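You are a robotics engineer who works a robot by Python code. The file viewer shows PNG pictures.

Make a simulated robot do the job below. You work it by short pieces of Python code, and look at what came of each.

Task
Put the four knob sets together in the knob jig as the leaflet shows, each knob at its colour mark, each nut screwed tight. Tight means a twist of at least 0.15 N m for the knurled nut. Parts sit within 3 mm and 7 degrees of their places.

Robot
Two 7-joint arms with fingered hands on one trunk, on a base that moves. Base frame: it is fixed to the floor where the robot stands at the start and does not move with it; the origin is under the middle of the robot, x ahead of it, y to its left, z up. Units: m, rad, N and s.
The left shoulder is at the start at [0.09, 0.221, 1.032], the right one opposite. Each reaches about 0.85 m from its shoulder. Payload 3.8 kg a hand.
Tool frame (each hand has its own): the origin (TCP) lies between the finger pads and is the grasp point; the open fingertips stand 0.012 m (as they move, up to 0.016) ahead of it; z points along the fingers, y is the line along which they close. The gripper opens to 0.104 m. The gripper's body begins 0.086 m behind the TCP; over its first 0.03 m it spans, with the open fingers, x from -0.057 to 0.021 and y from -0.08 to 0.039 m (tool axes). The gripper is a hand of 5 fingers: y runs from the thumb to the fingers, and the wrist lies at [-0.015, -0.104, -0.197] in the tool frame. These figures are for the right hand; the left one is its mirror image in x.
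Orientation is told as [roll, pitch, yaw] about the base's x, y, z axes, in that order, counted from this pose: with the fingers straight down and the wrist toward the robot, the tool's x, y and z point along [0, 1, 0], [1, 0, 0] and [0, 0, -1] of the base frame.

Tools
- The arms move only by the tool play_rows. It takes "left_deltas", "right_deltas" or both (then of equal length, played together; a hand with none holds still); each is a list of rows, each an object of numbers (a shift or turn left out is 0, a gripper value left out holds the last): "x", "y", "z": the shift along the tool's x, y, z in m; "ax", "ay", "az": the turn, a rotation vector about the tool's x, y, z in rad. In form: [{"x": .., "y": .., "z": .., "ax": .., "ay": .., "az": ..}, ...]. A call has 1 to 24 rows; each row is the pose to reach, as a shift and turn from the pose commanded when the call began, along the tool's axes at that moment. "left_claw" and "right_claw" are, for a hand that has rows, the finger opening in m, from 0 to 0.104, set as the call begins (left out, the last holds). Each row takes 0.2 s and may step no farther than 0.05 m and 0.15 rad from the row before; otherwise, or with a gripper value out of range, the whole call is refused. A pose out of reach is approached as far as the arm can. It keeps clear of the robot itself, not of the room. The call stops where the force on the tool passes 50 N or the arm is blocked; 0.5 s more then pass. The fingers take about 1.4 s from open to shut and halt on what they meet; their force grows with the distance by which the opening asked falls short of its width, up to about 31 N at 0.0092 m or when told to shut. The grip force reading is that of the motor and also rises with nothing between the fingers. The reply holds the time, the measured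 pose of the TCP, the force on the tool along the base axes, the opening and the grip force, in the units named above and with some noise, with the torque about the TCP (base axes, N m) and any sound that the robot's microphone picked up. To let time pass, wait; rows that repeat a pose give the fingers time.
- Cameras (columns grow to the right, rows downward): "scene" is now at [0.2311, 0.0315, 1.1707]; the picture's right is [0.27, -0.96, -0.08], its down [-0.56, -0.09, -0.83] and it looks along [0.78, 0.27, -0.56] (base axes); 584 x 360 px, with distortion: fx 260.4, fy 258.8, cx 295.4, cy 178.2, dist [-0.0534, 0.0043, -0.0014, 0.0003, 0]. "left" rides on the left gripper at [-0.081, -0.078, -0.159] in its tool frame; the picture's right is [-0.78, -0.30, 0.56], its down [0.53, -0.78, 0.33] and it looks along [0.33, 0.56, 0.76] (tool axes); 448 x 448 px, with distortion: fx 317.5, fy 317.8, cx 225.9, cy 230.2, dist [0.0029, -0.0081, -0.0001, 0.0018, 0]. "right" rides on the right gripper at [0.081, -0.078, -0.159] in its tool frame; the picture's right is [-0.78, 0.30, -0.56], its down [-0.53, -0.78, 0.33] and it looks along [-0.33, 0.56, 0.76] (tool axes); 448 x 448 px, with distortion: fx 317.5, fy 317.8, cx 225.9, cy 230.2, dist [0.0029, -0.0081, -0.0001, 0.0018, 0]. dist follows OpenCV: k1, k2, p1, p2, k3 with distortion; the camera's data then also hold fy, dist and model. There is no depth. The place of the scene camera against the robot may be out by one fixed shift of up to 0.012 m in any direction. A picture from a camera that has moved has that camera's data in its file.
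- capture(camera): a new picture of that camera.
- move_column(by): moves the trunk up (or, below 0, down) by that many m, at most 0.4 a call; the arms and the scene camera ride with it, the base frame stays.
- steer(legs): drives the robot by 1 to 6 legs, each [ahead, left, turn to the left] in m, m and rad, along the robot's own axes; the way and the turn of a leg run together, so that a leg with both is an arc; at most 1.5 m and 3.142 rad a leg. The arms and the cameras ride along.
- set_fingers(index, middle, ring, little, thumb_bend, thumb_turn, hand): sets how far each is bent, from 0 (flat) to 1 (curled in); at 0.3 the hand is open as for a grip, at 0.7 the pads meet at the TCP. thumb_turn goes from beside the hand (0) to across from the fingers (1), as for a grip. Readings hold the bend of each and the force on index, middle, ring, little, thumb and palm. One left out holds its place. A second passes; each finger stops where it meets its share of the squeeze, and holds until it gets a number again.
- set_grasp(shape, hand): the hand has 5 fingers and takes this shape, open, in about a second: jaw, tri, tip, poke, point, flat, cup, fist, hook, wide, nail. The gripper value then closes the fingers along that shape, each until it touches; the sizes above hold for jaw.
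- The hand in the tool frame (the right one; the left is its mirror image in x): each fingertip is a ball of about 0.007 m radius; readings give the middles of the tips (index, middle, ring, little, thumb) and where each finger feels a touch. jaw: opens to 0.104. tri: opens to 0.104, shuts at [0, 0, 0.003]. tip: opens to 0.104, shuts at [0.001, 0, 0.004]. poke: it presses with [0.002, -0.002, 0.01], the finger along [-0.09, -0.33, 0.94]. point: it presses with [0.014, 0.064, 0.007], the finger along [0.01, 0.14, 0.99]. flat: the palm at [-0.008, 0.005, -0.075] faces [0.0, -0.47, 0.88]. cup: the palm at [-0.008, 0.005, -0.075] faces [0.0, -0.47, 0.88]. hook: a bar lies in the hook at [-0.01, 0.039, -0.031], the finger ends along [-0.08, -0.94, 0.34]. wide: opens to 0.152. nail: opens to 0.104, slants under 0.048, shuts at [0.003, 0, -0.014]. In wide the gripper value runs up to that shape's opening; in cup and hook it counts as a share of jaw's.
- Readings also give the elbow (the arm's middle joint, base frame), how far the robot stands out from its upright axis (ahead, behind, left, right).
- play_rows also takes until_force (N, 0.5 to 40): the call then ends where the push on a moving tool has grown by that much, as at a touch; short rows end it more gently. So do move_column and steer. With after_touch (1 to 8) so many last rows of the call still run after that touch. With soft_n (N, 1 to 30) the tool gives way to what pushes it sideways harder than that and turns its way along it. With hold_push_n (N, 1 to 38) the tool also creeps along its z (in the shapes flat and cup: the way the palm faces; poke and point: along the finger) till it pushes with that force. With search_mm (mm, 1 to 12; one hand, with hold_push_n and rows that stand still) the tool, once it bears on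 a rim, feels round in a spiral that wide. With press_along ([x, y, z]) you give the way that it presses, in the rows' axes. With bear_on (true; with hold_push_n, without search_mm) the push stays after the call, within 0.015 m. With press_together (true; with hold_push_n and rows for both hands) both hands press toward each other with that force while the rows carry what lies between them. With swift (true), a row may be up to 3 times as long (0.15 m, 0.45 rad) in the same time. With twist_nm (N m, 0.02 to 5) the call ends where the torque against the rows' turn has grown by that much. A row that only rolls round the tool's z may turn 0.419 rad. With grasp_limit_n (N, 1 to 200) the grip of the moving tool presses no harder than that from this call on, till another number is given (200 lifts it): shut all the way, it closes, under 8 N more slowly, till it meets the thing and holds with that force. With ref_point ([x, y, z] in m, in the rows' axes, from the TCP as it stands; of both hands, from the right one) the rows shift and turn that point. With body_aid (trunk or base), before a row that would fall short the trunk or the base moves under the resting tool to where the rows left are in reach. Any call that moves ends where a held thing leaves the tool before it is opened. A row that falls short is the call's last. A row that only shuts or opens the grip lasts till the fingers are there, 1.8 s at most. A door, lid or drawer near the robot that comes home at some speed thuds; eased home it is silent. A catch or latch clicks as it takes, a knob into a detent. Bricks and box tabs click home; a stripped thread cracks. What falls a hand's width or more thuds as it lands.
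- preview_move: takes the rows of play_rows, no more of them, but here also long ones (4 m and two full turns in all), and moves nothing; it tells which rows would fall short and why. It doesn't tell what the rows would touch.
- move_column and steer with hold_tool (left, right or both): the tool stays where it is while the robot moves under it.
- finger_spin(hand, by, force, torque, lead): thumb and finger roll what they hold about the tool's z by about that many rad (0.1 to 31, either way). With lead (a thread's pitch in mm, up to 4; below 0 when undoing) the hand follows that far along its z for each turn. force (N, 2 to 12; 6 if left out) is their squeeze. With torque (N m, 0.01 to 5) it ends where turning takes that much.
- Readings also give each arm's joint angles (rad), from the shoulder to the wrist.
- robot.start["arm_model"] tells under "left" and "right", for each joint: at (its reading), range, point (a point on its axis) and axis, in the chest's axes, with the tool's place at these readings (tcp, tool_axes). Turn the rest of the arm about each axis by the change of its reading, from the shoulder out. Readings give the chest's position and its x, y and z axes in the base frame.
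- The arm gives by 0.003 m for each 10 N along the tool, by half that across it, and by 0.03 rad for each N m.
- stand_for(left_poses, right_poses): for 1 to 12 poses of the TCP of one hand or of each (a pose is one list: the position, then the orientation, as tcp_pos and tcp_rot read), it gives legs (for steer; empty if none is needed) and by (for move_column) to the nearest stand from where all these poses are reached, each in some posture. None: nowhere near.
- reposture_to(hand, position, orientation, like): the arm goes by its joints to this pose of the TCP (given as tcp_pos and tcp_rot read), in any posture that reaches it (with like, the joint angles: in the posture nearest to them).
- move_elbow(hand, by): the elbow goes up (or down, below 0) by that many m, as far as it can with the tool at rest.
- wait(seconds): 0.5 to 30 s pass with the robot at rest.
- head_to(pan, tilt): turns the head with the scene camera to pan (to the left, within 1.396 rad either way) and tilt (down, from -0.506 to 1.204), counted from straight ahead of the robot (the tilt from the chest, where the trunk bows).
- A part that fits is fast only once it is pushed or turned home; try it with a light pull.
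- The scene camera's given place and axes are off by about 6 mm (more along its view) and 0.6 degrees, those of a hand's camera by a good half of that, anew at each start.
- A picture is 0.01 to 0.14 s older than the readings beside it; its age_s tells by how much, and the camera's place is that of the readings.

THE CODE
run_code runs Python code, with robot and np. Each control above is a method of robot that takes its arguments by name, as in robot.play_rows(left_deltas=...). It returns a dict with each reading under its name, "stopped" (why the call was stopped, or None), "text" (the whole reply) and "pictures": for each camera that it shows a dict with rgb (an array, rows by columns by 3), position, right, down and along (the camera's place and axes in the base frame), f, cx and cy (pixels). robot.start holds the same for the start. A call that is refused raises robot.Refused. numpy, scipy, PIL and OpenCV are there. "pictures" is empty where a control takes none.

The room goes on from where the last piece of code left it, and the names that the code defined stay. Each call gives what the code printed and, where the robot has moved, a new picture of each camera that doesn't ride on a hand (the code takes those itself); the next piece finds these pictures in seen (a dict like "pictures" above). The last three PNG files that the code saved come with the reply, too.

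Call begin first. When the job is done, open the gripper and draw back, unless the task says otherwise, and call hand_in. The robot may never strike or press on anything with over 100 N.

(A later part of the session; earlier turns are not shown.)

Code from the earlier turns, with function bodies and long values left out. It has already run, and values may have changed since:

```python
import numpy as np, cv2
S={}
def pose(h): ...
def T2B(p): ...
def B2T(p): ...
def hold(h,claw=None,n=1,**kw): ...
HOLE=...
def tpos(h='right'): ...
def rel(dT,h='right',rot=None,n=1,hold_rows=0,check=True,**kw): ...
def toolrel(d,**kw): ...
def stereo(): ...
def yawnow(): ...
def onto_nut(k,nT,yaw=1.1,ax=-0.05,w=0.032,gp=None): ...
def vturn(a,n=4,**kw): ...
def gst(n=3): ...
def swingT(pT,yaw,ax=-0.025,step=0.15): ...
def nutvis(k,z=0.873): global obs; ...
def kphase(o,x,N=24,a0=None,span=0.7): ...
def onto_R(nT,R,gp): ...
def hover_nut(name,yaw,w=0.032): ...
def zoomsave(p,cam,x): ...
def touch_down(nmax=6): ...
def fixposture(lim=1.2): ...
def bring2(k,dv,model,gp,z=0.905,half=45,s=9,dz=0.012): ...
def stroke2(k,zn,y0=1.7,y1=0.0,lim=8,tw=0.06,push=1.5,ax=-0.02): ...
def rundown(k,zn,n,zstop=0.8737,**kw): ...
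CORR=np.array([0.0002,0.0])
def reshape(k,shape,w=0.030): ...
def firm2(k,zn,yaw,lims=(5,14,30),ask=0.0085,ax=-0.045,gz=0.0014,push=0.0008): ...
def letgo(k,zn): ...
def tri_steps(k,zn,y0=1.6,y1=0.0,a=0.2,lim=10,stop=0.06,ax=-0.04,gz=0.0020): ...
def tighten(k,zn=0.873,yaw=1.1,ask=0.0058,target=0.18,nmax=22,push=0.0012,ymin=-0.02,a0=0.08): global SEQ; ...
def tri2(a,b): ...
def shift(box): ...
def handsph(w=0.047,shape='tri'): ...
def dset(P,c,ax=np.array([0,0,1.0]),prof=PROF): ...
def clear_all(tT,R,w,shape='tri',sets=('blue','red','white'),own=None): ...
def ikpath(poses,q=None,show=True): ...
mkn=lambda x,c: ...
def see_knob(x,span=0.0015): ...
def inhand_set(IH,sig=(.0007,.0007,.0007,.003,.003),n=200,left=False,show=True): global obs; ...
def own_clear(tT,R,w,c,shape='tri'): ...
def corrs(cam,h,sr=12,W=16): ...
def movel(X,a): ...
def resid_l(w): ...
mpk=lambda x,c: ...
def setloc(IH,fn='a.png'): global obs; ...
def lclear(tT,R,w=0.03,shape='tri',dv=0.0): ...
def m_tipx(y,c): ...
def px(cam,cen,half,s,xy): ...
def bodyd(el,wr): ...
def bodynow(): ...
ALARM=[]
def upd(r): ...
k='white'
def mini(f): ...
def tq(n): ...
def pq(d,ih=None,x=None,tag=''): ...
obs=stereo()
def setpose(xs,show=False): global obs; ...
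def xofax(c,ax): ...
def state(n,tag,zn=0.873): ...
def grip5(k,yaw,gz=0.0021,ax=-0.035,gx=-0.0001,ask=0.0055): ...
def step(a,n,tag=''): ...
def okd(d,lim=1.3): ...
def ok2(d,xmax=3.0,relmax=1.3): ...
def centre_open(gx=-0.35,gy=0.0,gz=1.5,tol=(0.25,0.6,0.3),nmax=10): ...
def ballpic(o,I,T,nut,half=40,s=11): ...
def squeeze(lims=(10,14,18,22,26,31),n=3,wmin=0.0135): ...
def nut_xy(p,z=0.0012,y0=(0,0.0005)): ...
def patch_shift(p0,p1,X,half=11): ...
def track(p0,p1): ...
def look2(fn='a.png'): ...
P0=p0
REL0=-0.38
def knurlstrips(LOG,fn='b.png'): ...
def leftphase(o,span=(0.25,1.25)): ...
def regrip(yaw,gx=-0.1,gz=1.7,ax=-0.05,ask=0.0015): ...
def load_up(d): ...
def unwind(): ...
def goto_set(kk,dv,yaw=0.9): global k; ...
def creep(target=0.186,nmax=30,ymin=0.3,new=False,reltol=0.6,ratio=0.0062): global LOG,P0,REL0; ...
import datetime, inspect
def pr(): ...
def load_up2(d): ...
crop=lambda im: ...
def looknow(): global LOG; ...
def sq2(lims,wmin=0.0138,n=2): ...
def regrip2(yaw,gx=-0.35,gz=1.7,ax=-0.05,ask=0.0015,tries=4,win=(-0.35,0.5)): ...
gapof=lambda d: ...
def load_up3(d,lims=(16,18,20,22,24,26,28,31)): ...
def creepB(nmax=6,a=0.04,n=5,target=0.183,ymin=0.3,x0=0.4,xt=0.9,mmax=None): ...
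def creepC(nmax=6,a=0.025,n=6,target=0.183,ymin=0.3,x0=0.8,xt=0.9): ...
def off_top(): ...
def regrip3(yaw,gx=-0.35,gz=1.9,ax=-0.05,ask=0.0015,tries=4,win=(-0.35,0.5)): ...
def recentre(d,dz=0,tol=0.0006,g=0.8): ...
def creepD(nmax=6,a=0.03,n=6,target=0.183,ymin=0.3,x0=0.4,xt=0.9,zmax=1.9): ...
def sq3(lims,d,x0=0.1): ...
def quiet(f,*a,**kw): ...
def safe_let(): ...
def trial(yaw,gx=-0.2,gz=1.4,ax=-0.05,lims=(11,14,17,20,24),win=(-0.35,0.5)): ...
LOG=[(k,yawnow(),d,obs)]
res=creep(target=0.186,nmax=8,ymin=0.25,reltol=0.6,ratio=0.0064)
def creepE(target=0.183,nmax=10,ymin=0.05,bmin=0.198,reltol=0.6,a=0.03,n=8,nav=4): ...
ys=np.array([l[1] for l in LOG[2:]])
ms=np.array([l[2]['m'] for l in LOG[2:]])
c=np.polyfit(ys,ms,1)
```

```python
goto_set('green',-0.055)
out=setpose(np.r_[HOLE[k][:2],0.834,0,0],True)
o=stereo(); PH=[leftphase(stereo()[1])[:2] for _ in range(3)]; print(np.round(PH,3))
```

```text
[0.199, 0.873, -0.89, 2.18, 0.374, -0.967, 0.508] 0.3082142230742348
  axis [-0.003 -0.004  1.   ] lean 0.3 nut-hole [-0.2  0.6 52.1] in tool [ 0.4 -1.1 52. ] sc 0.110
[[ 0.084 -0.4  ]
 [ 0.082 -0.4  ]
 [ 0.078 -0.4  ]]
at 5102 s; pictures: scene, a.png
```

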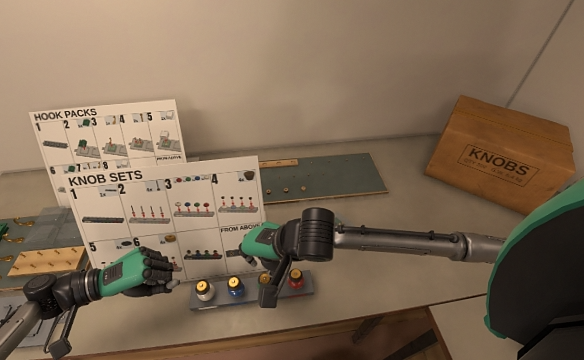

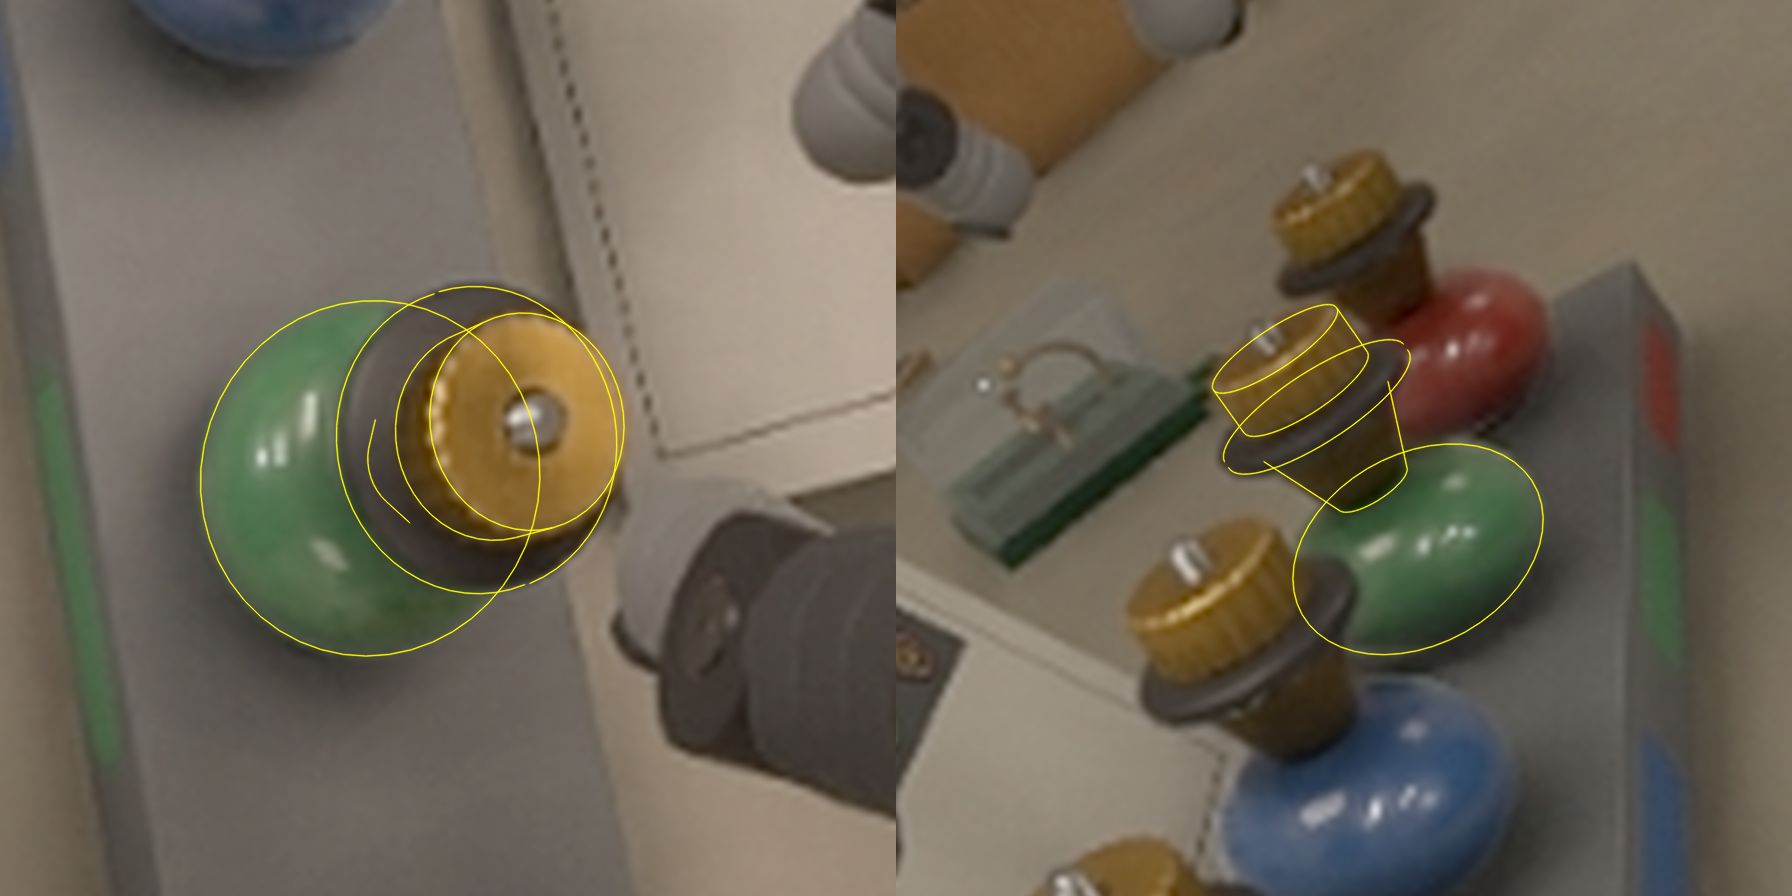

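```python
for y in (1.62,1.36):
    res,d=trial(y,gz=1.5)
    print(bodynow(),S['right_joint angles'],ALARM)
    if res=='A': break
    safe_let()
looknow()
```

```text
B yaw 1.62 nut [0.2 0.1 0.7] 8N f 8 gap 31.0 | 11: f 11 g 30.6 x -0.1 z 1.3 Fz 0.7 | 14: f 12 g 22.2 x 1.4 z -0.2 Fz 3.3 phase 0.054
0.37835958398317915 [0.447, 0.908, -1.103, 1.859, 1.244, -0.693, -0.67] []
   let go: lean 0.3 off 0.2
capped yaw 1.36 nut [ 0.3 -0.7  1.6] 8N f 7 gap 32.4 | 11: f 5 g 33.0 x 0.8 z 1.2 Fz 0.4 phase 0.036
0.35548278301912073 [0.332, 0.915, -1.04, 1.943, 0.88, -0.639, -0.209] []
   let go: lean 0.2 off 0.1
look yaw 1.362 Mz 0.010(n1) Mxy [ 0.03 -0.01] F [-0.2 -0.1  0. ] f [0.1 0. ] I [ 0.3 22.6  3.6] T [  0.  -23.4   3.2] tI [nan nan nan] tT [nan nan nan] nut [-0.1 -1.   1.2] [ 0.2 -0.4] 0.8727
at 5166 s; pictures: scene, a.png
```

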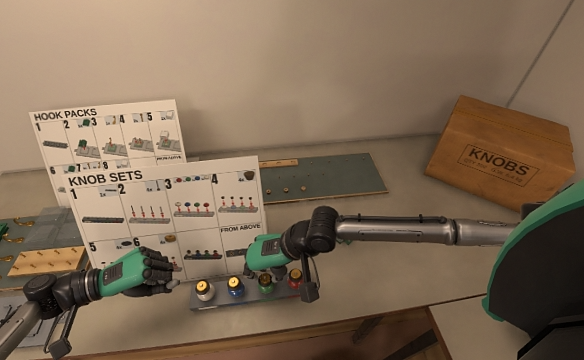

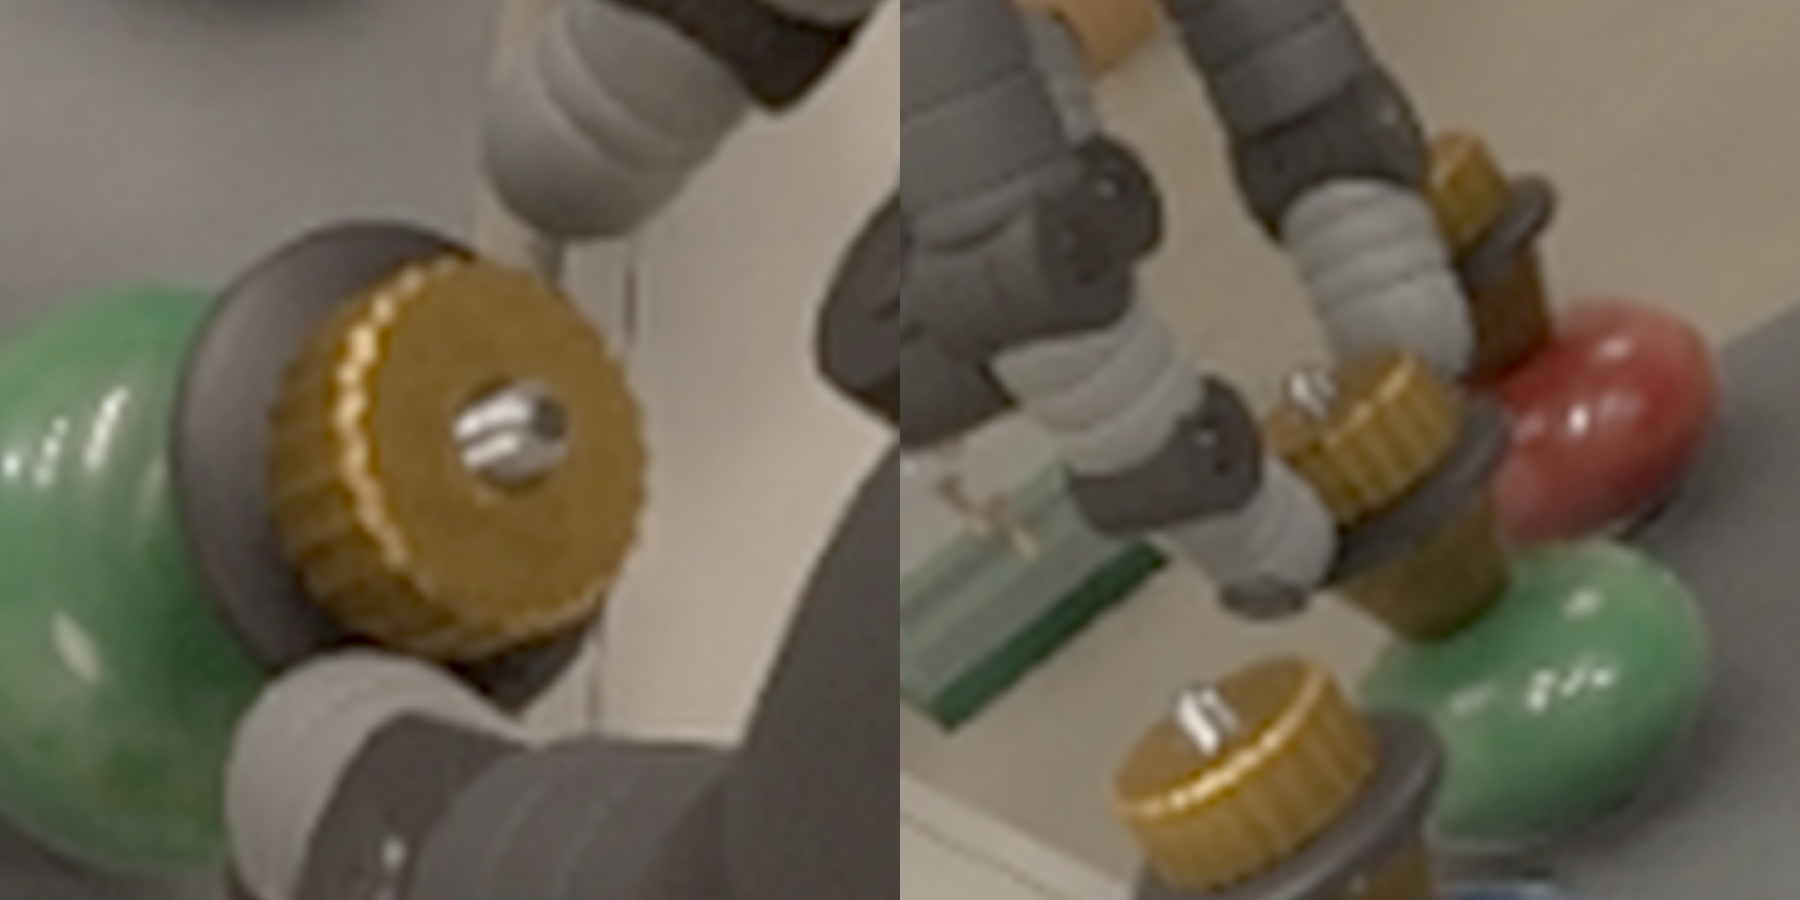

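```python
for y in (1.49,1.36,1.23,1.10):
    res,d=trial(y,gz=1.5)
    if res=='A': break
    safe_let()
print(res, bodynow(), ALARM)
```

```text
B yaw 1.50 nut [ 0.6 -0.7  1.3] 8N f 7 gap 31.3 | 11: f 10 g 29.6 x -0.0 z 1.3 Fz 0.8 | 14: f 11 g 22.9 x 0.8 z 0.2 Fz 2.9 phase 0.018
   let go: lean 0.6 off 0.2
B yaw 1.36 nut [0.2 0.9 1.5] 8N f 6 gap 26.7 | 11: f 9 g 25.6 x 0.2 z 1.3 Fz 1.1 phase -0.085
   let go: lean 0.3 off 0.5
capped yaw 1.23 nut [-0.2  0.7  1.5] 8N f 7 gap 31.0 | 11: f 5 g 33.4 x -0.1 z 1.3 Fz 0.4 phase -0.073
   let go: lean 0.4 off 0.5
B yaw 1.10 nut [ 0.1 -0.4  1.6] 8N f 7 gap 32.2 | 11: f 9 g 30.5 x 0.5 z 1.2 Fz 0.5 | 14: f 12 g 29.1 x -0.1 z 1.3 Fz 0.7 | 17: f 14 g 21.3 x -0.1 z 2.3 Fz 2.0 phase 0.105
   let go: lean 0.3 off 0.1
B 0.3268445395284541 []
at 5302 s; pictures: scene
```

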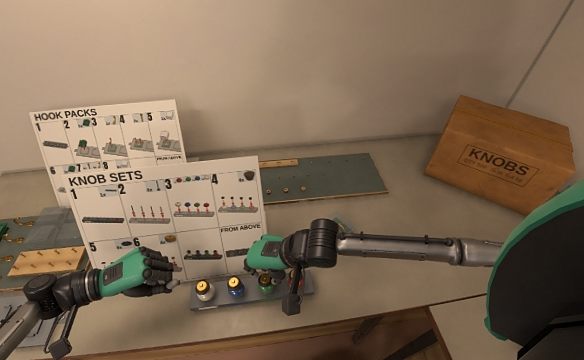

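```python
import time
t=time.time(); upd(robot.wait(seconds=0.5)); print('wait',time.time()-t)
t=time.time(); robot.capture(camera='right'); print('cap',time.time()-t)
t=time.time(); nutvis(k,0.873); print('nutvis',time.time()-t)
t=time.time(); setpose(np.r_[HOLE[k][:2],0.834,0,0],False); print('setpose',time.time()-t)
t=time.time(); leftphase(obs[1]); print('phase',time.time()-t)
t=time.time(); hold('right',None,n=1); print('hold',time.time()-t,S['time_s'])
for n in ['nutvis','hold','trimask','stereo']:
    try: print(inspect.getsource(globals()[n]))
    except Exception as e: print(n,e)
```

```text
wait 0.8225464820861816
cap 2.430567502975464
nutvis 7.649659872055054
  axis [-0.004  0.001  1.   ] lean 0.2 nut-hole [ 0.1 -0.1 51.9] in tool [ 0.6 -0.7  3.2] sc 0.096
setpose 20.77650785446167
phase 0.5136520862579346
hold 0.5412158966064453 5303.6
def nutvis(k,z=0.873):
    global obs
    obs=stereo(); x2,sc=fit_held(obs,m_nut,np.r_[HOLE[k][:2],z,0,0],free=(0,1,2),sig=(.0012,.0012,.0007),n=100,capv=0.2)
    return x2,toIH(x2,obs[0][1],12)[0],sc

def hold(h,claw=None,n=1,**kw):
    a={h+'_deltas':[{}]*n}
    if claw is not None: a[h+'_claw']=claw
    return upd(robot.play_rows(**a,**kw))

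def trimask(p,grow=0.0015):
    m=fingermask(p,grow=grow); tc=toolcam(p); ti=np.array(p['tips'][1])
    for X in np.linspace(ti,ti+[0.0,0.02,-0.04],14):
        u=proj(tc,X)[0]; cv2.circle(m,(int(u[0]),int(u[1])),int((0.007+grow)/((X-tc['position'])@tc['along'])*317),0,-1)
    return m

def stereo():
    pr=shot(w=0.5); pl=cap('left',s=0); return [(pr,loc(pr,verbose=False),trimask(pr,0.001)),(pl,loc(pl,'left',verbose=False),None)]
at 5304 s; pictures: scene
```

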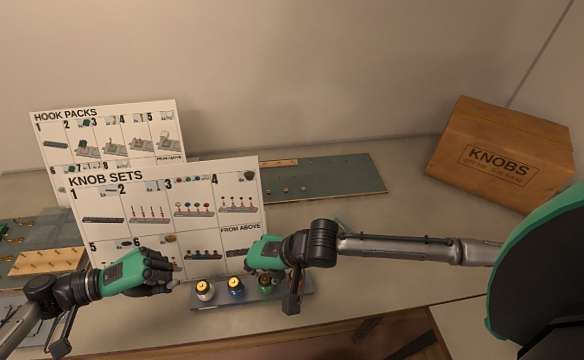

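```python
TR=[]
def qopen():
    hold('right',None,n=1,grasp_limit_n=6); F=tq(1)['F'][2]
    if F>9: raise Exception('on top')
    hold('right',0.029,n=2,grasp_limit_n=200)
def qtrial(ask=0.0015,lims=(8,11,14,17,20,23),gx=0.05,gz=1.2,tol=0.5):
    for t in range(4):
        hold('right',ask,n=3,grasp_limit_n=5); d=tq(2); x,ih,sc=nutvis(k,0.873); ih=ih*1000
        off=(x[:2]-HOLE[k][:2])*1000
        assert np.linalg.norm(off)<4 and not ALARM, ('off',off)
        if abs(ih[0]-gx)<tol and abs(ih[2]-gz)<0.75 and np.linalg.norm(off)<1.5: break
        hold('right',0.029,n=2,grasp_limit_n=200)
        p0,Ra=pose('right'); e=np.array([ih[0]-gx,ih[1]+0.3,ih[2]-gz])/1000-Ra.T@T2B(np.r_[off/1000,0])*[1,1,0]
        toolrel(e*0.8,n=2,until_force=3)
    else: return 'off',d
    ph=leftphase(obs[1])[0]; tp0=d['tp']; T0=d['T']
    res='A'; seq=[]
    for lim in lims:
        hold('right',None,n=1,grasp_limit_n=lim); d=tq(2); seq.append('%d:%.0f/%.1f'%(lim,min(d['f']),gapof(d)))
        if gapof(d)<26.5: res='B'; break
        if min(d['fl'])<0.62*lim: res='capped'; break
    d['x']=x; d['ih']=ih; d['sc']=sc
    TR.append((k,yawnow(),ph,ask,res,lim,ih,tp0,T0))
    print(res,'yaw %.3f rel %.3f (%.3f) ask %.4f'%(yawnow(),(yawnow()-ph)%0.2618,yawnow()-ph,ask),'nut',np.round(ih,1),'tz',np.round(tp0[:,2],1),'Tz',np.round(T0[:,2],1),'try',t,*seq)
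    return res,d
t0=time.time()
vturn(-0.3,n=4)
for i in range(8):
    res,d=qtrial(ask=(0.0015,0.007)[i%2])
    if res=='A': break
    if res!='off': qopen()
    vturn(-0.04,n=1)
print(res,time.time()-t0)
```

```text
B yaw 1.436 rel 0.219 (1.528) ask 0.0070 nut [0.3 0.5 1.2] tz [5.  3.6] Tz [4.1 2.6] try 0 8:7/30.6 11:10/31.3 14:13/30.6 17:14/22.6
B yaw 1.482 rel 0.162 (1.471) ask 0.0015 nut [-0.1 -0.5  1.8] tz [6.4 4. ] Tz [5.4 3. ] try 0 8:8/31.3 11:11/30.8 14:13/25.7
B yaw 1.518 rel 0.151 (1.460) ask 0.0070 nut [ 0.3 -0.7  1.2] tz [5.  3.6] Tz [3.6 2.8] try 0 8:7/32.3 11:10/31.4 14:12/24.1
B yaw 1.554 rel 0.139 (1.448) ask 0.0015 nut [ 0.4 -0.6  1.3] tz [4.9 2.6] Tz [3.7 3.6] try 0 8:8/31.3 11:10/29.8 14:13/29.8 17:16/27.5 20:18/29.1 23:22/17.5
Traceback (most recent call last):
  File "code414", line 31, in <module>
    if res!='off': qopen()
                   ~~~~~^^
  File "code414", line 4, in qopen
    if F>9: raise Exception('on top')
            ^^^^^^^^^^^^^^^^^^^^^^^^^
Exception: on top
at 5377 s; pictures: scene
```

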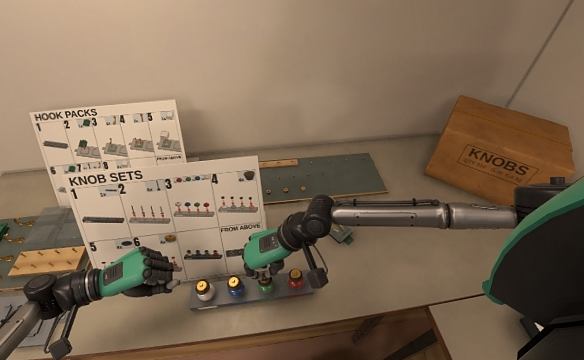

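```python
print(S['right_mean force'],tpos())
out=off_top(); print(ALARM)
```

```text
[0.67, -0.57, 18.03] [ 0.7292 -0.2321  0.8817]
0.8831 [0.63, 0.05, 12.58] 7.1 9.9
0.8824 [0.66, 1.26, 9.29] 6.6 5.9
0.8824 [0.12, 0.57, 6.99] 4.9 4.6
0.8842 [1.11, 0.23, 3.1] 3.2 2.6
0.8838 [-0.04, 0.29, 1.31] 1.9 0.7
0.8836 [-0.08, 0.4, 0.25] 0.8 0.7
[0.4, -0.1, -0.8] [0.0, 0.1, 0.0, 0.0, 0.0, 0.1]
  axis [-0.    -0.003  1.   ] lean 0.2 nut-hole [ 0.2  0.2 51.9] in tool [ 0.3 -0.4 14. ] sc 0.095
[]
at 5386 s; pictures: scene, a.png
```

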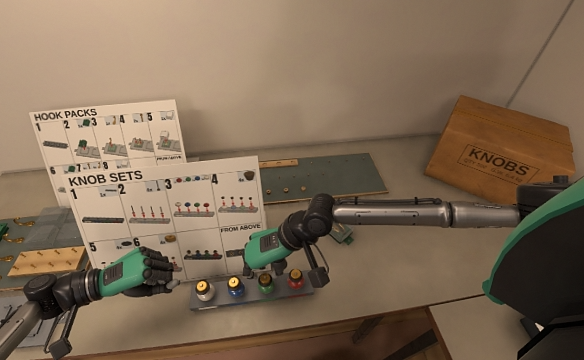

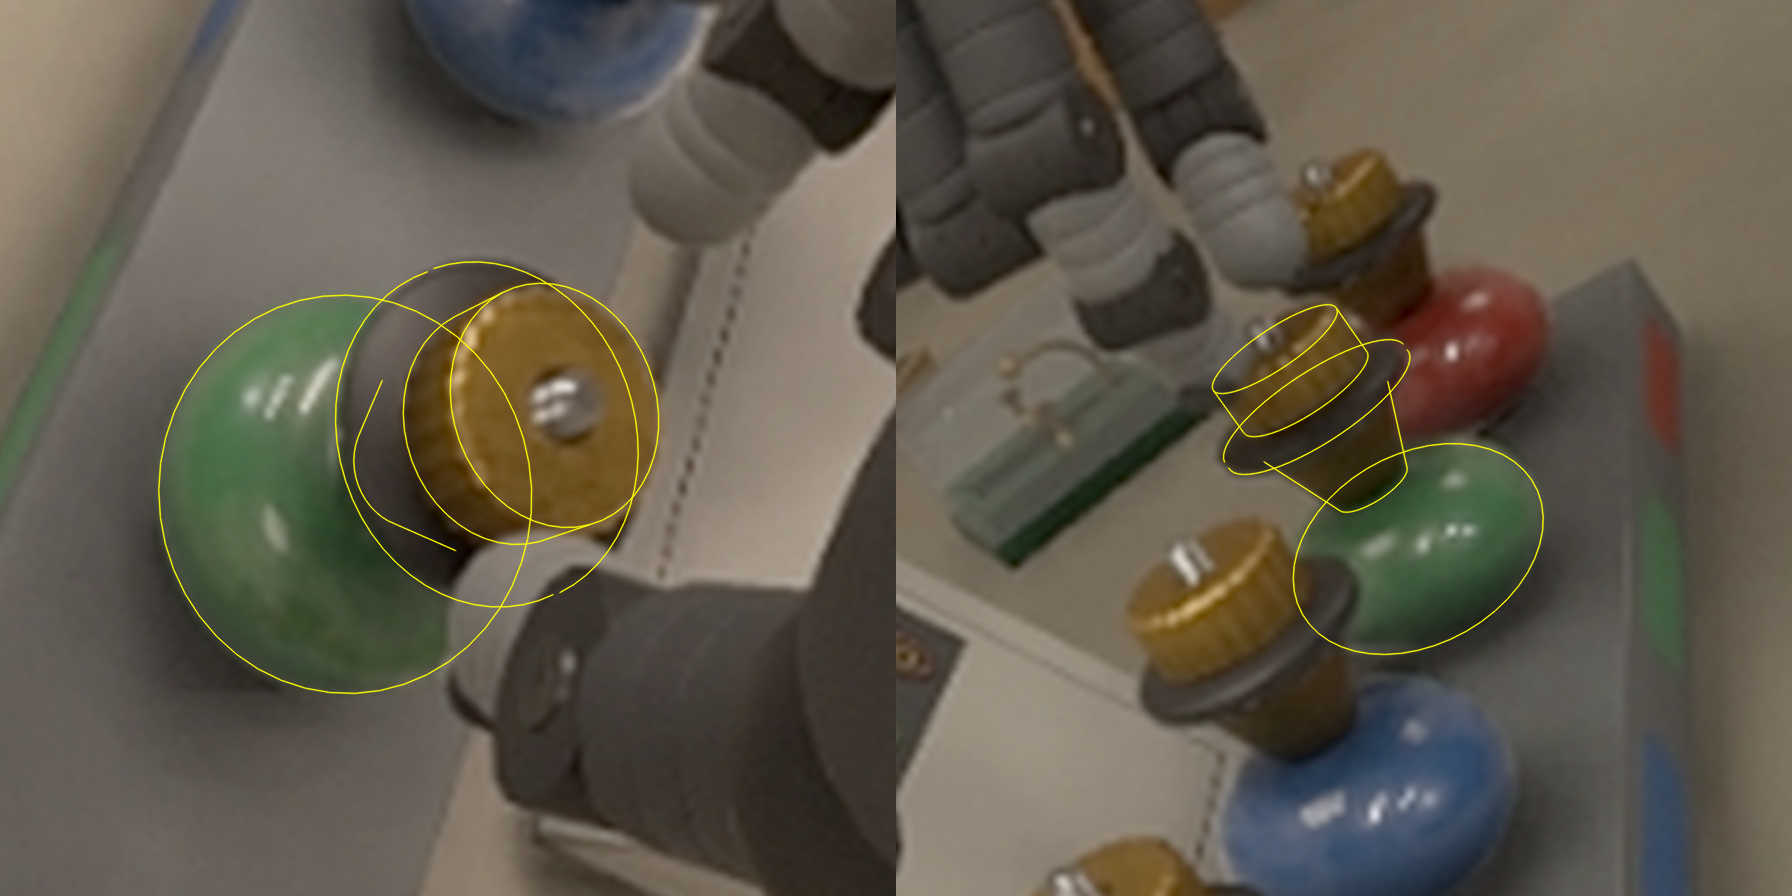

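```python
def qstep(a,n=4,vis=True,tag=''):
    global LOG
    r=vturn(a,n=2)
    if vis:
        d=state(n,'a%.3f'%a); LOG.append((k,yawnow(),d,obs)); print('    gap %.1f phase %.3f'%(gapof(d),leftphase(obs[1])[0]))
    else:
        d=tq(n); print('yaw %.3f Mz %.3f'%(yawnow(),d['m']),'F',np.round(d['F'],1),'f',np.round(d['f'],1),'gap %.1f'%gapof(d),'tx',np.round(d['tp'][:,0],1),'tz',np.round(d['tp'][:,2],1))
    return d
def qsq(lims):
    for lim in lims:
        hold('right',None,n=1,grasp_limit_n=lim); d=tq(3); print('  %d N: f %.0f gap %.1f Mz %.3f Fz %.1f'%(lim,min(d['f']),gapof(d),d['m'],d['F'][2]),'tx',np.round(d['tp'][:,0],1),'tz',np.round(d['tp'][:,2],1))
        if gapof(d)<26.5:
            if lim>14: hold('right',None,n=1,grasp_limit_n=13)
            return 'B',d
        if min(d['fl'])<0.62*lim: return 'capped',d
    return 'A',d
def down_on(yaw,gz=1.5):
    nT=np.r_[HOLE[k][:2]+CORR,0.873]
    if tpos()[2]<0.885 and abs(yawnow()-yaw)>0.02: swingT(np.r_[nT[:2],0.8765],yaw,ax=-0.05)
    onto_nut(k,nT,yaw=yaw,ax=-0.05,w=0.030,gp=np.array([-0.0002,-0.0001,gz/1000]))
t0=time.time()
down_on(1.78); print(time.time()-t0,S['right_joint angles'],bodynow())
res,d=qtrial(lims=(8,11)); LOG=[]
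if res=='A':
    rel([0,0,-0.0004],n=1)
    for i in range(9):
        d=qstep(0.04,4,vis=False)
        if d['m']>0.035 or gapof(d)<26.5: break
    d=state(2,'loaded')
print(time.time()-t0)
```

```text
nut - wanted, tool mm [ 0.1 -0.3  0.2] 3
17.918907165527344 [0.522, 0.881, -1.148, 1.794, 1.408, -0.77, -0.902] 0.3902944723799679
A yaw 1.779 rel 0.025 (1.858) ask 0.0015 nut [0.2 0.4 1.2] tz [4.2 3.2] Tz [4.2 3.4] try 0 8:7/31.1 11:10/30.5
yaw 1.738 Mz 0.007 F [ 0.4 -0.2  0.8] f [10.1 10.4] gap 29.7 tx [ 0.7 -0.1] tz [4.2 2.6]
yaw 1.700 Mz 0.005 F [0.3 0.1 0.9] f [10.3 10.2] gap 29.7 tx [ 1.  -0.2] tz [4.1 3.2]
yaw 1.661 Mz -0.003 F [ 0.2 -0.   0.6] f [10.  10.1] gap 30.1 tx [1.8 0.5] tz [4.1 3. ]
yaw 1.618 Mz 0.020 F [ 0.6 -0.2  0.7] f [ 9.9 10. ] gap 30.6 tx [1.9 1.2] tz [4.2 4. ]
yaw 1.580 Mz 0.020 F [ 0.5 -0.4  0.9] f [ 9.9 10.3] gap 31.0 tx [2. 1.] tz [4.  4.2]
yaw 1.540 Mz 0.028 F [ 0.5 -0.2  1.1] f [ 9.8 10.2] gap 31.0 tx [2.3 1.2] tz [4.2 4. ]
yaw 1.500 Mz 0.015 F [ 0.6 -0.3  0.9] f [ 9.9 10.3] gap 31.2 tx [1.  0.4] tz [3.9 3.6]
yaw 1.460 Mz 0.065 F [ 0.2 -0.5  0.6] f [10.  10.4] gap 31.8 tx [1.  0.8] tz [4.5 3.2]
loaded yaw 1.461 Mz 0.030(n2) Mxy [-0.02 -0.01] F [-0.  -0.5  0.9] f [10.2 10.7] I [ 0.1 15.5  3.5] T [  0.2 -15.8   3. ] tI [ 1.2 11.2  4.2] tT [ -0.5 -10.    2.8] nut [0.1 0.6 1.7] [-0.1  0.4] 0.8729
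189.11240530014038
at 5423 s; pictures: scene
```

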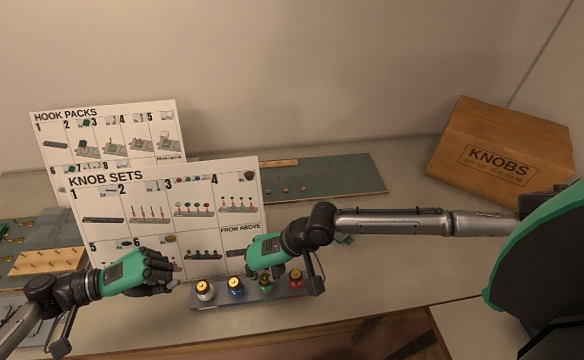

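```python
t0=time.time()
res,d=qsq((13,)); 
if res=='A':
    d=qstep(0.035,4,vis=False); res,d=qsq((16,19))
print(res); d=state(2,'now'); print(time.time()-t0)
```

```text
13 N: f 12 gap 30.4 Mz 0.040 Fz 0.4 tx [ 0.9 -0. ] tz [3.9 3.2]
yaw 1.423 Mz 0.020 F [ 0.7 -0.3  1. ] f [12.2 12.4] gap 29.2 tx [ 1.  -0.1] tz [3.9 3. ]
  16 N: f 15 gap 29.9 Mz 0.043 Fz 1.0 tx [-0.2  0. ] tz [4.2 3. ]
  19 N: f 19 gap 17.5 Mz 0.010 Fz 17.3 tx [ 2.2 -1.2] tz [10.   8.3]
B
now yaw 1.426 Mz 0.050(n2) Mxy [-0.17  0.  ] F [-2.5 -3.1 17.3] f [13.8 34.8] I [ 0.4 10.2  3. ] T [-5.1 -8.9  1.3] tI [-3.2  9.9  9.8] tT [-7.  -9.   7.8] nut [ 1.6 -0.9  7.6] [-2.8  0.8] 0.8746
64.18271207809448
at 5434 s; pictures: scene
```

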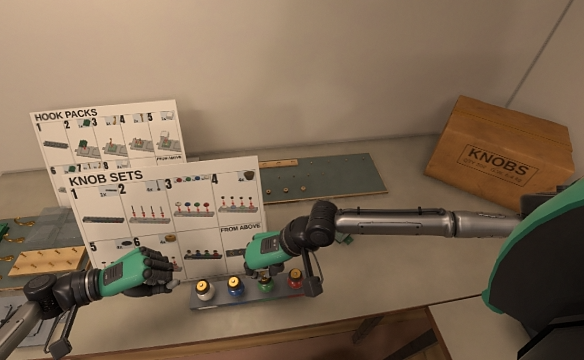

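```python
out=off_top(); print(ALARM)
```

```text
0.8825 [-1.11, -0.95, 10.48] 5.4 8.2
0.8826 [-1.01, -0.42, 6.56] 4.4 5.4
0.8819 [-0.58, -0.08, 4.7] 3.8 3.4
0.882 [0.12, -0.13, 2.86] 1.2 2.8
0.8844 [0.38, 0.21, 0.22] 0.2 0.4
[-0.4, 0.3, -0.2] [0.0, 0.1, 0.1, 0.0, 0.0, 0.1]
  axis [ 0.004 -0.009  1.   ] lean 0.6 nut-hole [ 0.2  0.3 51.9] in tool [-0.7 -0.6 14. ] sc 0.093
[]
at 5443 s; pictures: scene, a.png
```

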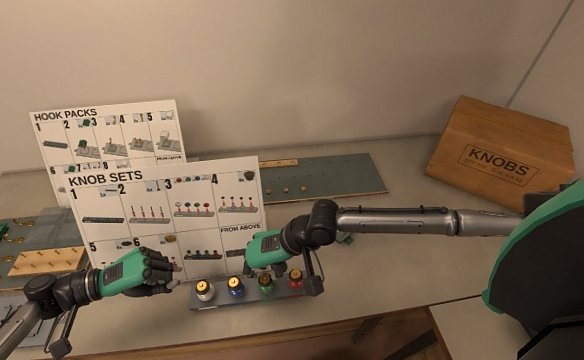

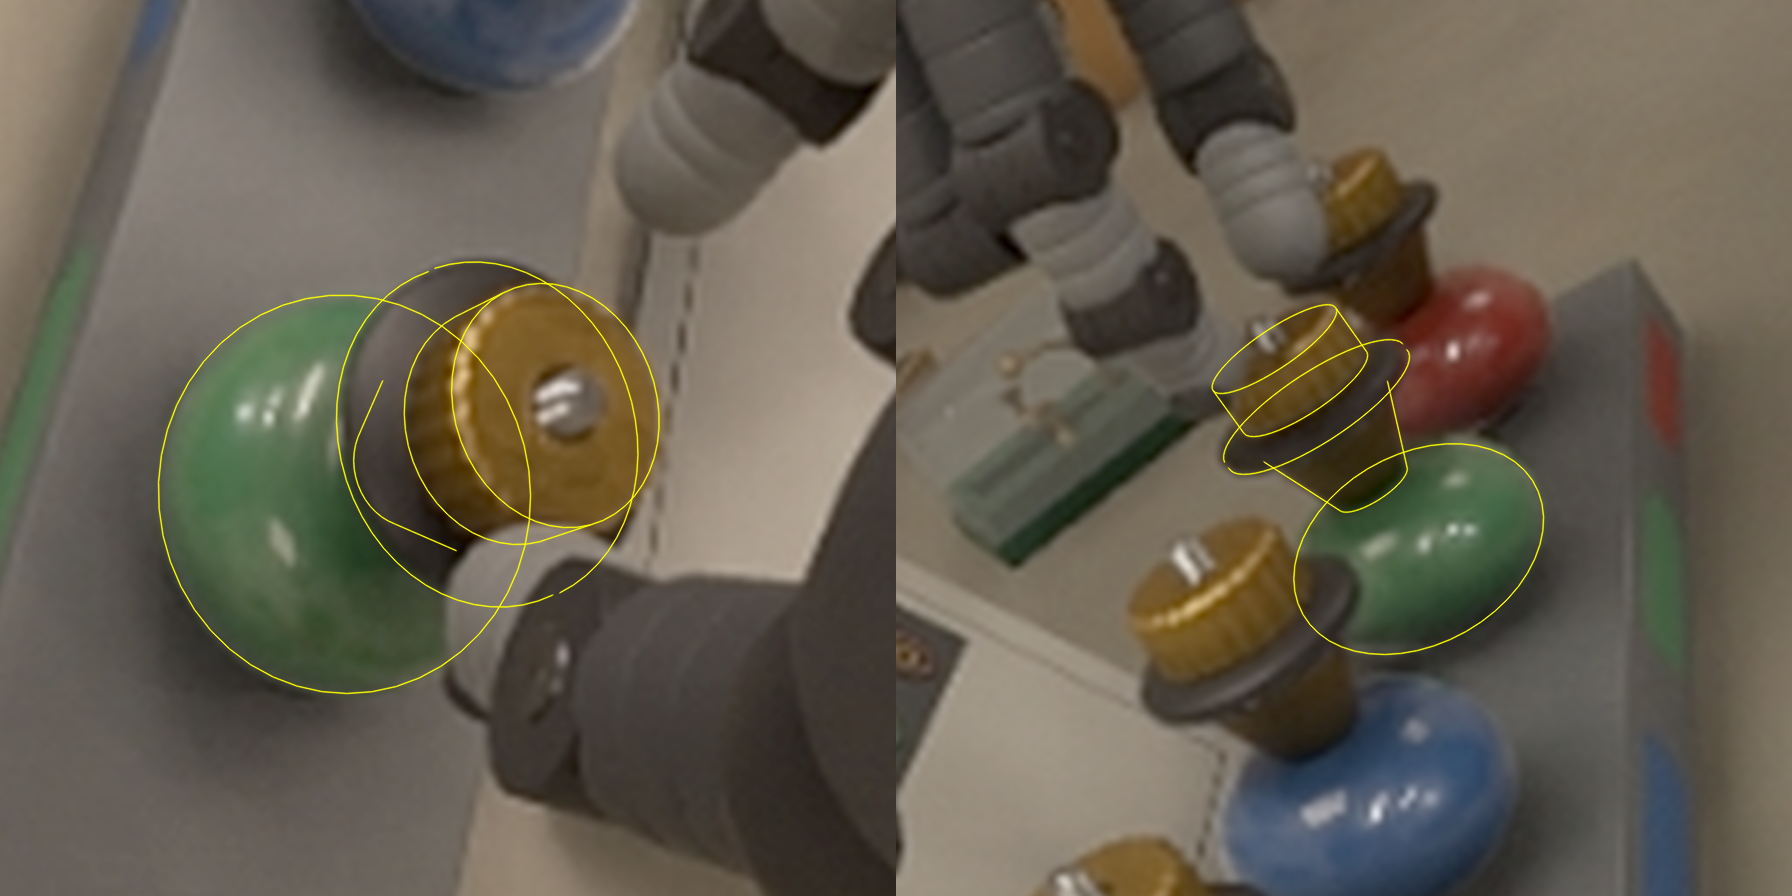

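```python
t0=time.time()
down_on(1.70,gz=1.3); centre_open(gx=-0.3,gz=1.2)
hold('right',0.0015,n=3,grasp_limit_n=5); d=state(2,'5N')
rel([0,0,-0.0012],n=2); d=state(2,'push')
res,d=qsq((8,11,14)); d=state(2,'now'); print(res,time.time()-t0)
```

```text
nut - wanted, tool mm [ 0.  -0.2 -0.2] 2
open: nut in tool [-0.52  0.42  1.45] tries 0
5N yaw 1.703 Mz 0.010(n2) Mxy [ 0. -0.] F [-0.6  0.4  0.9] f [6.3 5.2] I [-0.4 15.1  5.2] T [  1.2 -17.1   2.5] tI [ 1.2 10.2  4.4] tT [ -1.  -11.6   4.6] nut [-0.1 -0.6  1.1] [ 0.2 -0.2] 0.8733
push yaw 1.703 Mz -0.010(n2) Mxy [0.04 0.04] F [-0.5  1.1  2.7] f [7.8 5.2] I [-0.4 15.1  5.2] T [  1.2 -17.1   2.5] tI [ 1.  10.5  5.5] tT [ -1.  -11.1   3.7] nut [-0.  -0.7  0.6] [ 0.3 -0.5] 0.8733
  8 N: f 8 gap 32.7 Mz 0.017 Fz 2.0 tx [ 1.1 -1.1] tz [4.7 3.1]
  11 N: f 11 gap 31.7 Mz 0.003 Fz 2.1 tx [1.4 0. ] tz [4.9 2.5]
  14 N: f 13 gap 30.9 Mz -0.017 Fz 1.8 tx [ 1.  -1.5] tz [4.7 2.7]
now yaw 1.703 Mz 0.020(n2) Mxy [0.07 0.01] F [-0.3  1.1  1.9] f [16.2 13.1] I [ 0.6 13.9  3.8] T [  0.6 -17.    2.3] tI [ 1.4 10.8  5.4] tT [ -1.1 -11.    3.6] nut [ 0.1 -0.2  0.2] [ 0.1 -0. ] 0.8733
A 100.95230913162231
at 5463 s; pictures: scene
```

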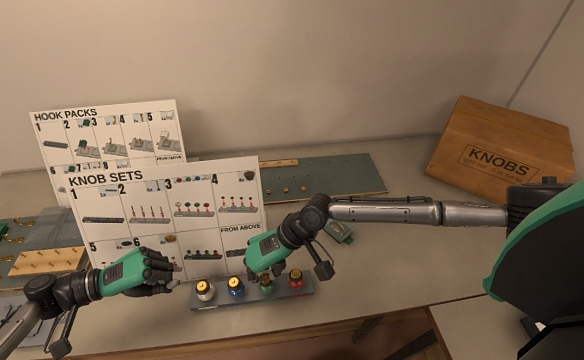

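```python
t0=time.time(); LOG=[]
def nullF(d,fz=None,th=0.9):
    Fl=d['F'][:2]; mv=np.zeros(3)
    if np.linalg.norm(Fl)>th: mv[:2]=np.clip(B2T(np.r_[Fl,0])[:2]*0.00018,-0.0005,0.0005)
    if fz is not None and abs(d['F'][2]-fz)>1.0: mv[2]=np.clip((d['F'][2]-fz)*0.0003,-0.0007,0.0005)
    if np.any(mv): rel(list(mv),n=1)
for i in range(7):
    nullF(d,fz=3.5); d=qstep(0.05,3,vis=False)
    if d['m']>0.04 or d['F'][2]>9: break
d=state(3,'loaded'); print(gapof(d),time.time()-t0)
```

```text
yaw 1.658 Mz -0.010 F [-0.9  1.   3. ] f [17.2 13.4] gap 30.9 tx [ 1.  -1.2] tz [5.3 3. ]
yaw 1.605 Mz 0.003 F [-0.4  0.4  4. ] f [17.5 13.7] gap 30.9 tx [ 0.3 -0.9] tz [5.  3.2]
yaw 1.559 Mz 0.020 F [-0.5  1.1  3.2] f [17.6 13.4] gap 30.1 tx [-0.3 -1.3] tz [5.1 2.8]
yaw 1.504 Mz 0.057 F [-0.4  0.1  3.2] f [17.2 14.1] gap 30.1 tx [ 0.4 -0.8] tz [5.5 3. ]
loaded yaw 1.504 Mz 0.070(n3) Mxy [0.03 0.01] F [-0.4  0.4  3.2] f [16.7 13.8] I [ 0.6 13.9  3.8] T [ -0.2 -16.9   2.4] tI [ 0.2 11.2  4.9] tT [ -0.3 -10.5   2.7] nut [-0.5 -0.1  0.7] [0.3 0.3] 0.8728
30.799999999999997 67.47302603721619
at 5475 s; pictures: scene
```

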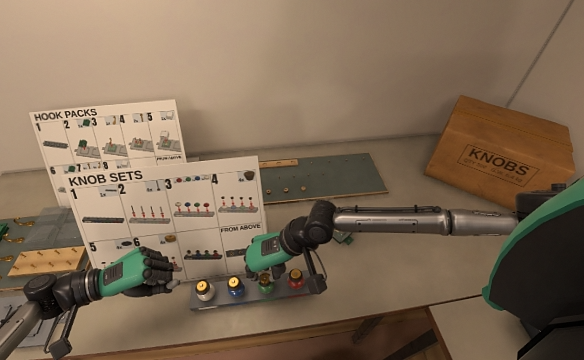

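```python
t0=time.time()
res,d=qsq((16,18,20,22)); d=state(2,'now'); print(res,gapof(d),time.time()-t0)
```

```text
16 N: f 15 gap 29.6 Mz 0.037 Fz 3.0 tx [ 0.  -0.1] tz [4.6 2.5]
  18 N: f 18 gap 22.1 Mz -0.013 Fz 6.1 tx [ 4.2 -2.8] tz [5.  3.2]
now yaw 1.502 Mz 0.040(n2) Mxy [-0.02  0.  ] F [-1.6  0.6  6.2] f [16.8 14. ] I [0.9 8.6 3.7] T [ -5.4 -13.6   1.4] tI [1.8 9.4 5. ] tT [ -4.4 -12.    3. ] nut [-2.4 -1.4  2.1] [ 1.1 -0.5] 0.8732
B 22.25 36.58852434158325
at 5481 s; pictures: scene
```

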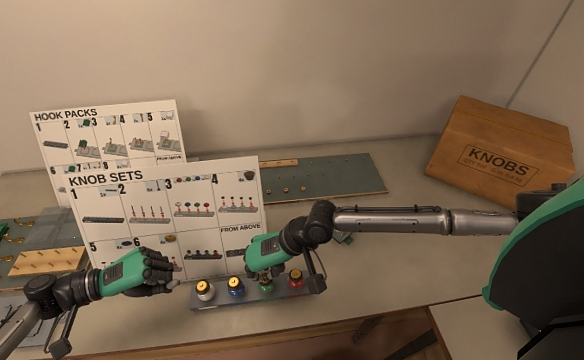

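```python
t0=time.time()
hold('right',None,n=1,grasp_limit_n=6); rel([0,0,0.0012],n=2); d=tq(1); print(d['F'],gapof(d))
hold('right',0.030,n=2,grasp_limit_n=200)
x,ih,sc=nutvis(k,0.873); print('off',(x[:2]-HOLE[k][:2])*1000,x[2],ih*1000,sc)
assert np.linalg.norm(x[:2]-HOLE[k][:2])<0.002
nT=np.r_[HOLE[k][:2]+CORR,0.873]
swingT(np.r_[nT[:2],0.8765],1.70,ax=-0.07); onto_nut(k,nT,yaw=1.70,ax=-0.07,w=0.030,gp=np.array([-0.0002,-0.0001,0.0014])); centre_open(gx=-0.3,gz=1.3)
hold('right',0.0015,n=3,grasp_limit_n=4); d=state(2,'4N')
for i in range(4):
    rel([0,0,-0.001],n=2); d=tq(2); print('push',np.round(d['F'],1),'f',np.round(d['f'],1),'gap %.1f'%gapof(d),'tp',np.round(d['tp'],1).tolist(),'T',np.round(d['T'],1).tolist())
    if d['F'][2]>6: break
d=state(2,'pushed'); print(time.time()-t0)
```

```text
[-1.8   1.19  5.42] 23.099999999999998
off [0.4261 0.2306] 0.8726319560768391 [-1.7734 -0.9174  2.9853] 0.11724027816474494
nut - wanted, tool mm [-0.1 -0.5  0.3] 6
open: nut in tool [-0.32 -0.18  1.41] tries 1
4N yaw 1.695 Mz 0.005(n2) Mxy [-0. -0.] F [-0.2 -0.1  0.1] f [3.2 3.2] I [-0.6 15.1  4.3] T [ -0.4 -17.5   3.2] tI [0.  9.9 3.4] tT [ -0.8 -11.8   2.6] nut [-0.1 -0.9  0.9] [ 0.1 -0.4] 0.8734
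push [-0.  -0.1  2.2] f [3.4 3.5] gap 32.6 tp [[0.0, 10.4, 3.6], [0.0, -12.2, 2.8]] T [[-0.6, 15.1, 4.3], [-0.4, -17.5, 3.2]]
push [-0.   0.1  2.7] f [3.7 3.6] gap 32.6 tp [[0.0, 10.0, 4.2], [0.0, -11.8, 4.0]] T [[-0.6, 15.1, 4.3], [-0.4, -17.5, 3.2]]
push [ 0.2 -0.1  4.3] f [4.5 4.2] gap 32.6 tp [[0.2, 10.0, 5.2], [-0.2, -11.8, 4.1]] T [[-0.6, 15.1, 4.3], [-0.4, -17.5, 3.2]]
push [-0.   0.2  5. ] f [5.3 3.8] gap 32.1 tp [[0.0, 10.8, 5.8], [-0.2, -11.9, 3.7]] T [[-0.6, 15.1, 4.3], [-0.7, -17.0, 2.8]]
pushed yaw 1.694 Mz 0.005(n2) Mxy [ 0.01 -0.01] F [-0.2  0.4  4.6] f [5.4 3.8] I [-0.6 15.1  4.3] T [ -0.7 -17.    2.8] tI [ 0.1 11.2  5.8] tT [  0.  -13.4   4.7] nut [-0.  -1.  -0.7] [0.3 0.2] 0.8731
141.22714972496033
at 5509 s; pictures: scene
```

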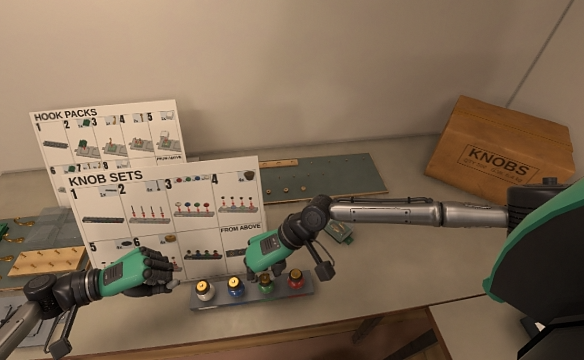

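```python
t0=time.time()
def qsq(lims,n=2):
    for lim in lims:
        hold('right',None,n=1,grasp_limit_n=lim); d=tq(n); print('  %d N: f'%lim,np.round(d['f']),'gap %.1f Mz %.3f'%(gapof(d),d['m']),'F',np.round(d['F'],1),'tx',np.round(d['tp'][:,0],1),'ty',np.round(d['tp'][:,1],1),'tz',np.round(d['tp'][:,2],1))
        if gapof(d)<26.5:
            if lim>14: hold('right',None,n=1,grasp_limit_n=13)
            return 'B',d
        if min(d['fl'])<0.62*lim: return 'capped',d
    return 'A',d
res,d=qsq((8,12,16,19,22)); d=state(2,'now'); print(res,gapof(d),time.time()-t0)
```

```text
8 N: f [10.  7.] gap 30.4 Mz 0.005 F [0.2 0.6 4.9] tx [0.8 1. ] ty [ 10.6 -12. ] tz [5.8 3.8]
  12 N: f [14. 10.] gap 30.0 Mz 0.005 F [0.1 0.4 4.8] tx [-0.1  1.2] ty [ 11.6 -11.5] tz [6. 3.]
  16 N: f [18. 15.] gap 30.0 Mz -0.020 F [-0.   1.   5.1] tx [1.9 1.3] ty [ 11.  -11.9] tz [4.8 3. ]
  19 N: f [15. 54.] gap 18.6 Mz 0.020 F [ 1.1 -5.6 23. ] tx [-1.4 -2.1] ty [12.  -9.2] tz [11.  7.]
now yaw 1.696 Mz -0.005(n2) Mxy [-0.24 -0.17] F [ 1.6 -5.6 23.9] f [10.  40.3] I [ 0.7 10.1  2.5] T [-2.2 -7.7  0.2] tI [ 0.3 12.6 10.7] tT [-0.6 -9.   7.4] nut [0.  0.5 7.7] [2.1 1.2] 0.8733
B 17.8 48.03536796569824
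at 5518 s; pictures: scene
```

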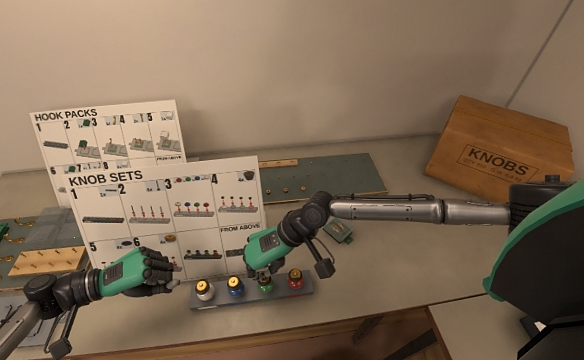

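```python
def off_top(show=False):
    rel([0,0,0.003],hold_rows=1,grasp_limit_n=5)
    for i in range(10):
        F=tq(1)['F']; print(np.round(tpos()[2],4),np.round(F,1),S['right_finger forces'][0],S['right_finger forces'][4])
        if F[2]<1.0: break
        rel([0,0,0.0025 if F[2]>7 else 0.0015],grasp_limit_n=3)
    rel([0,0,0.003],hold_rows=1); print(S['right_force'],S['right_finger forces'])
    for w in (0.018,0.030): hold('right',claw=w,n=2,grasp_limit_n=200)
    return setpose(np.r_[HOLE[k][:2],0.834,0,0],show)
out=off_top(True); print(ALARM)
```

```text
0.8815 [ 1.4 -3.1 17.7] 2.3 24.3
0.8815 [ 1.  -1.1 13.8] 2.3 14.8
0.8824 [ 0.7 -0.1  8. ] 0.9 9.8
0.8825 [0.3 0.  5. ] 0.2 5.4
0.8829 [0.3 0.5 2.4] 0.1 2.7
0.8849 [0.4 0.2 1.3] 1.5 0.9
0.885 [-0.2 -0.3  0.4] 0.5 0.3
[-0.6, -0.7, 1.0] [1.1, 0.0, 0.1, 0.1, 1.2, 0.0]
  axis [ 0.007 -0.001  1.   ] lean 0.4 nut-hole [ 0.3  0.4 51.8] in tool [ 0.3 -0.7 12.4] sc 0.093
[]
at 5529 s; pictures: scene, a.png
```

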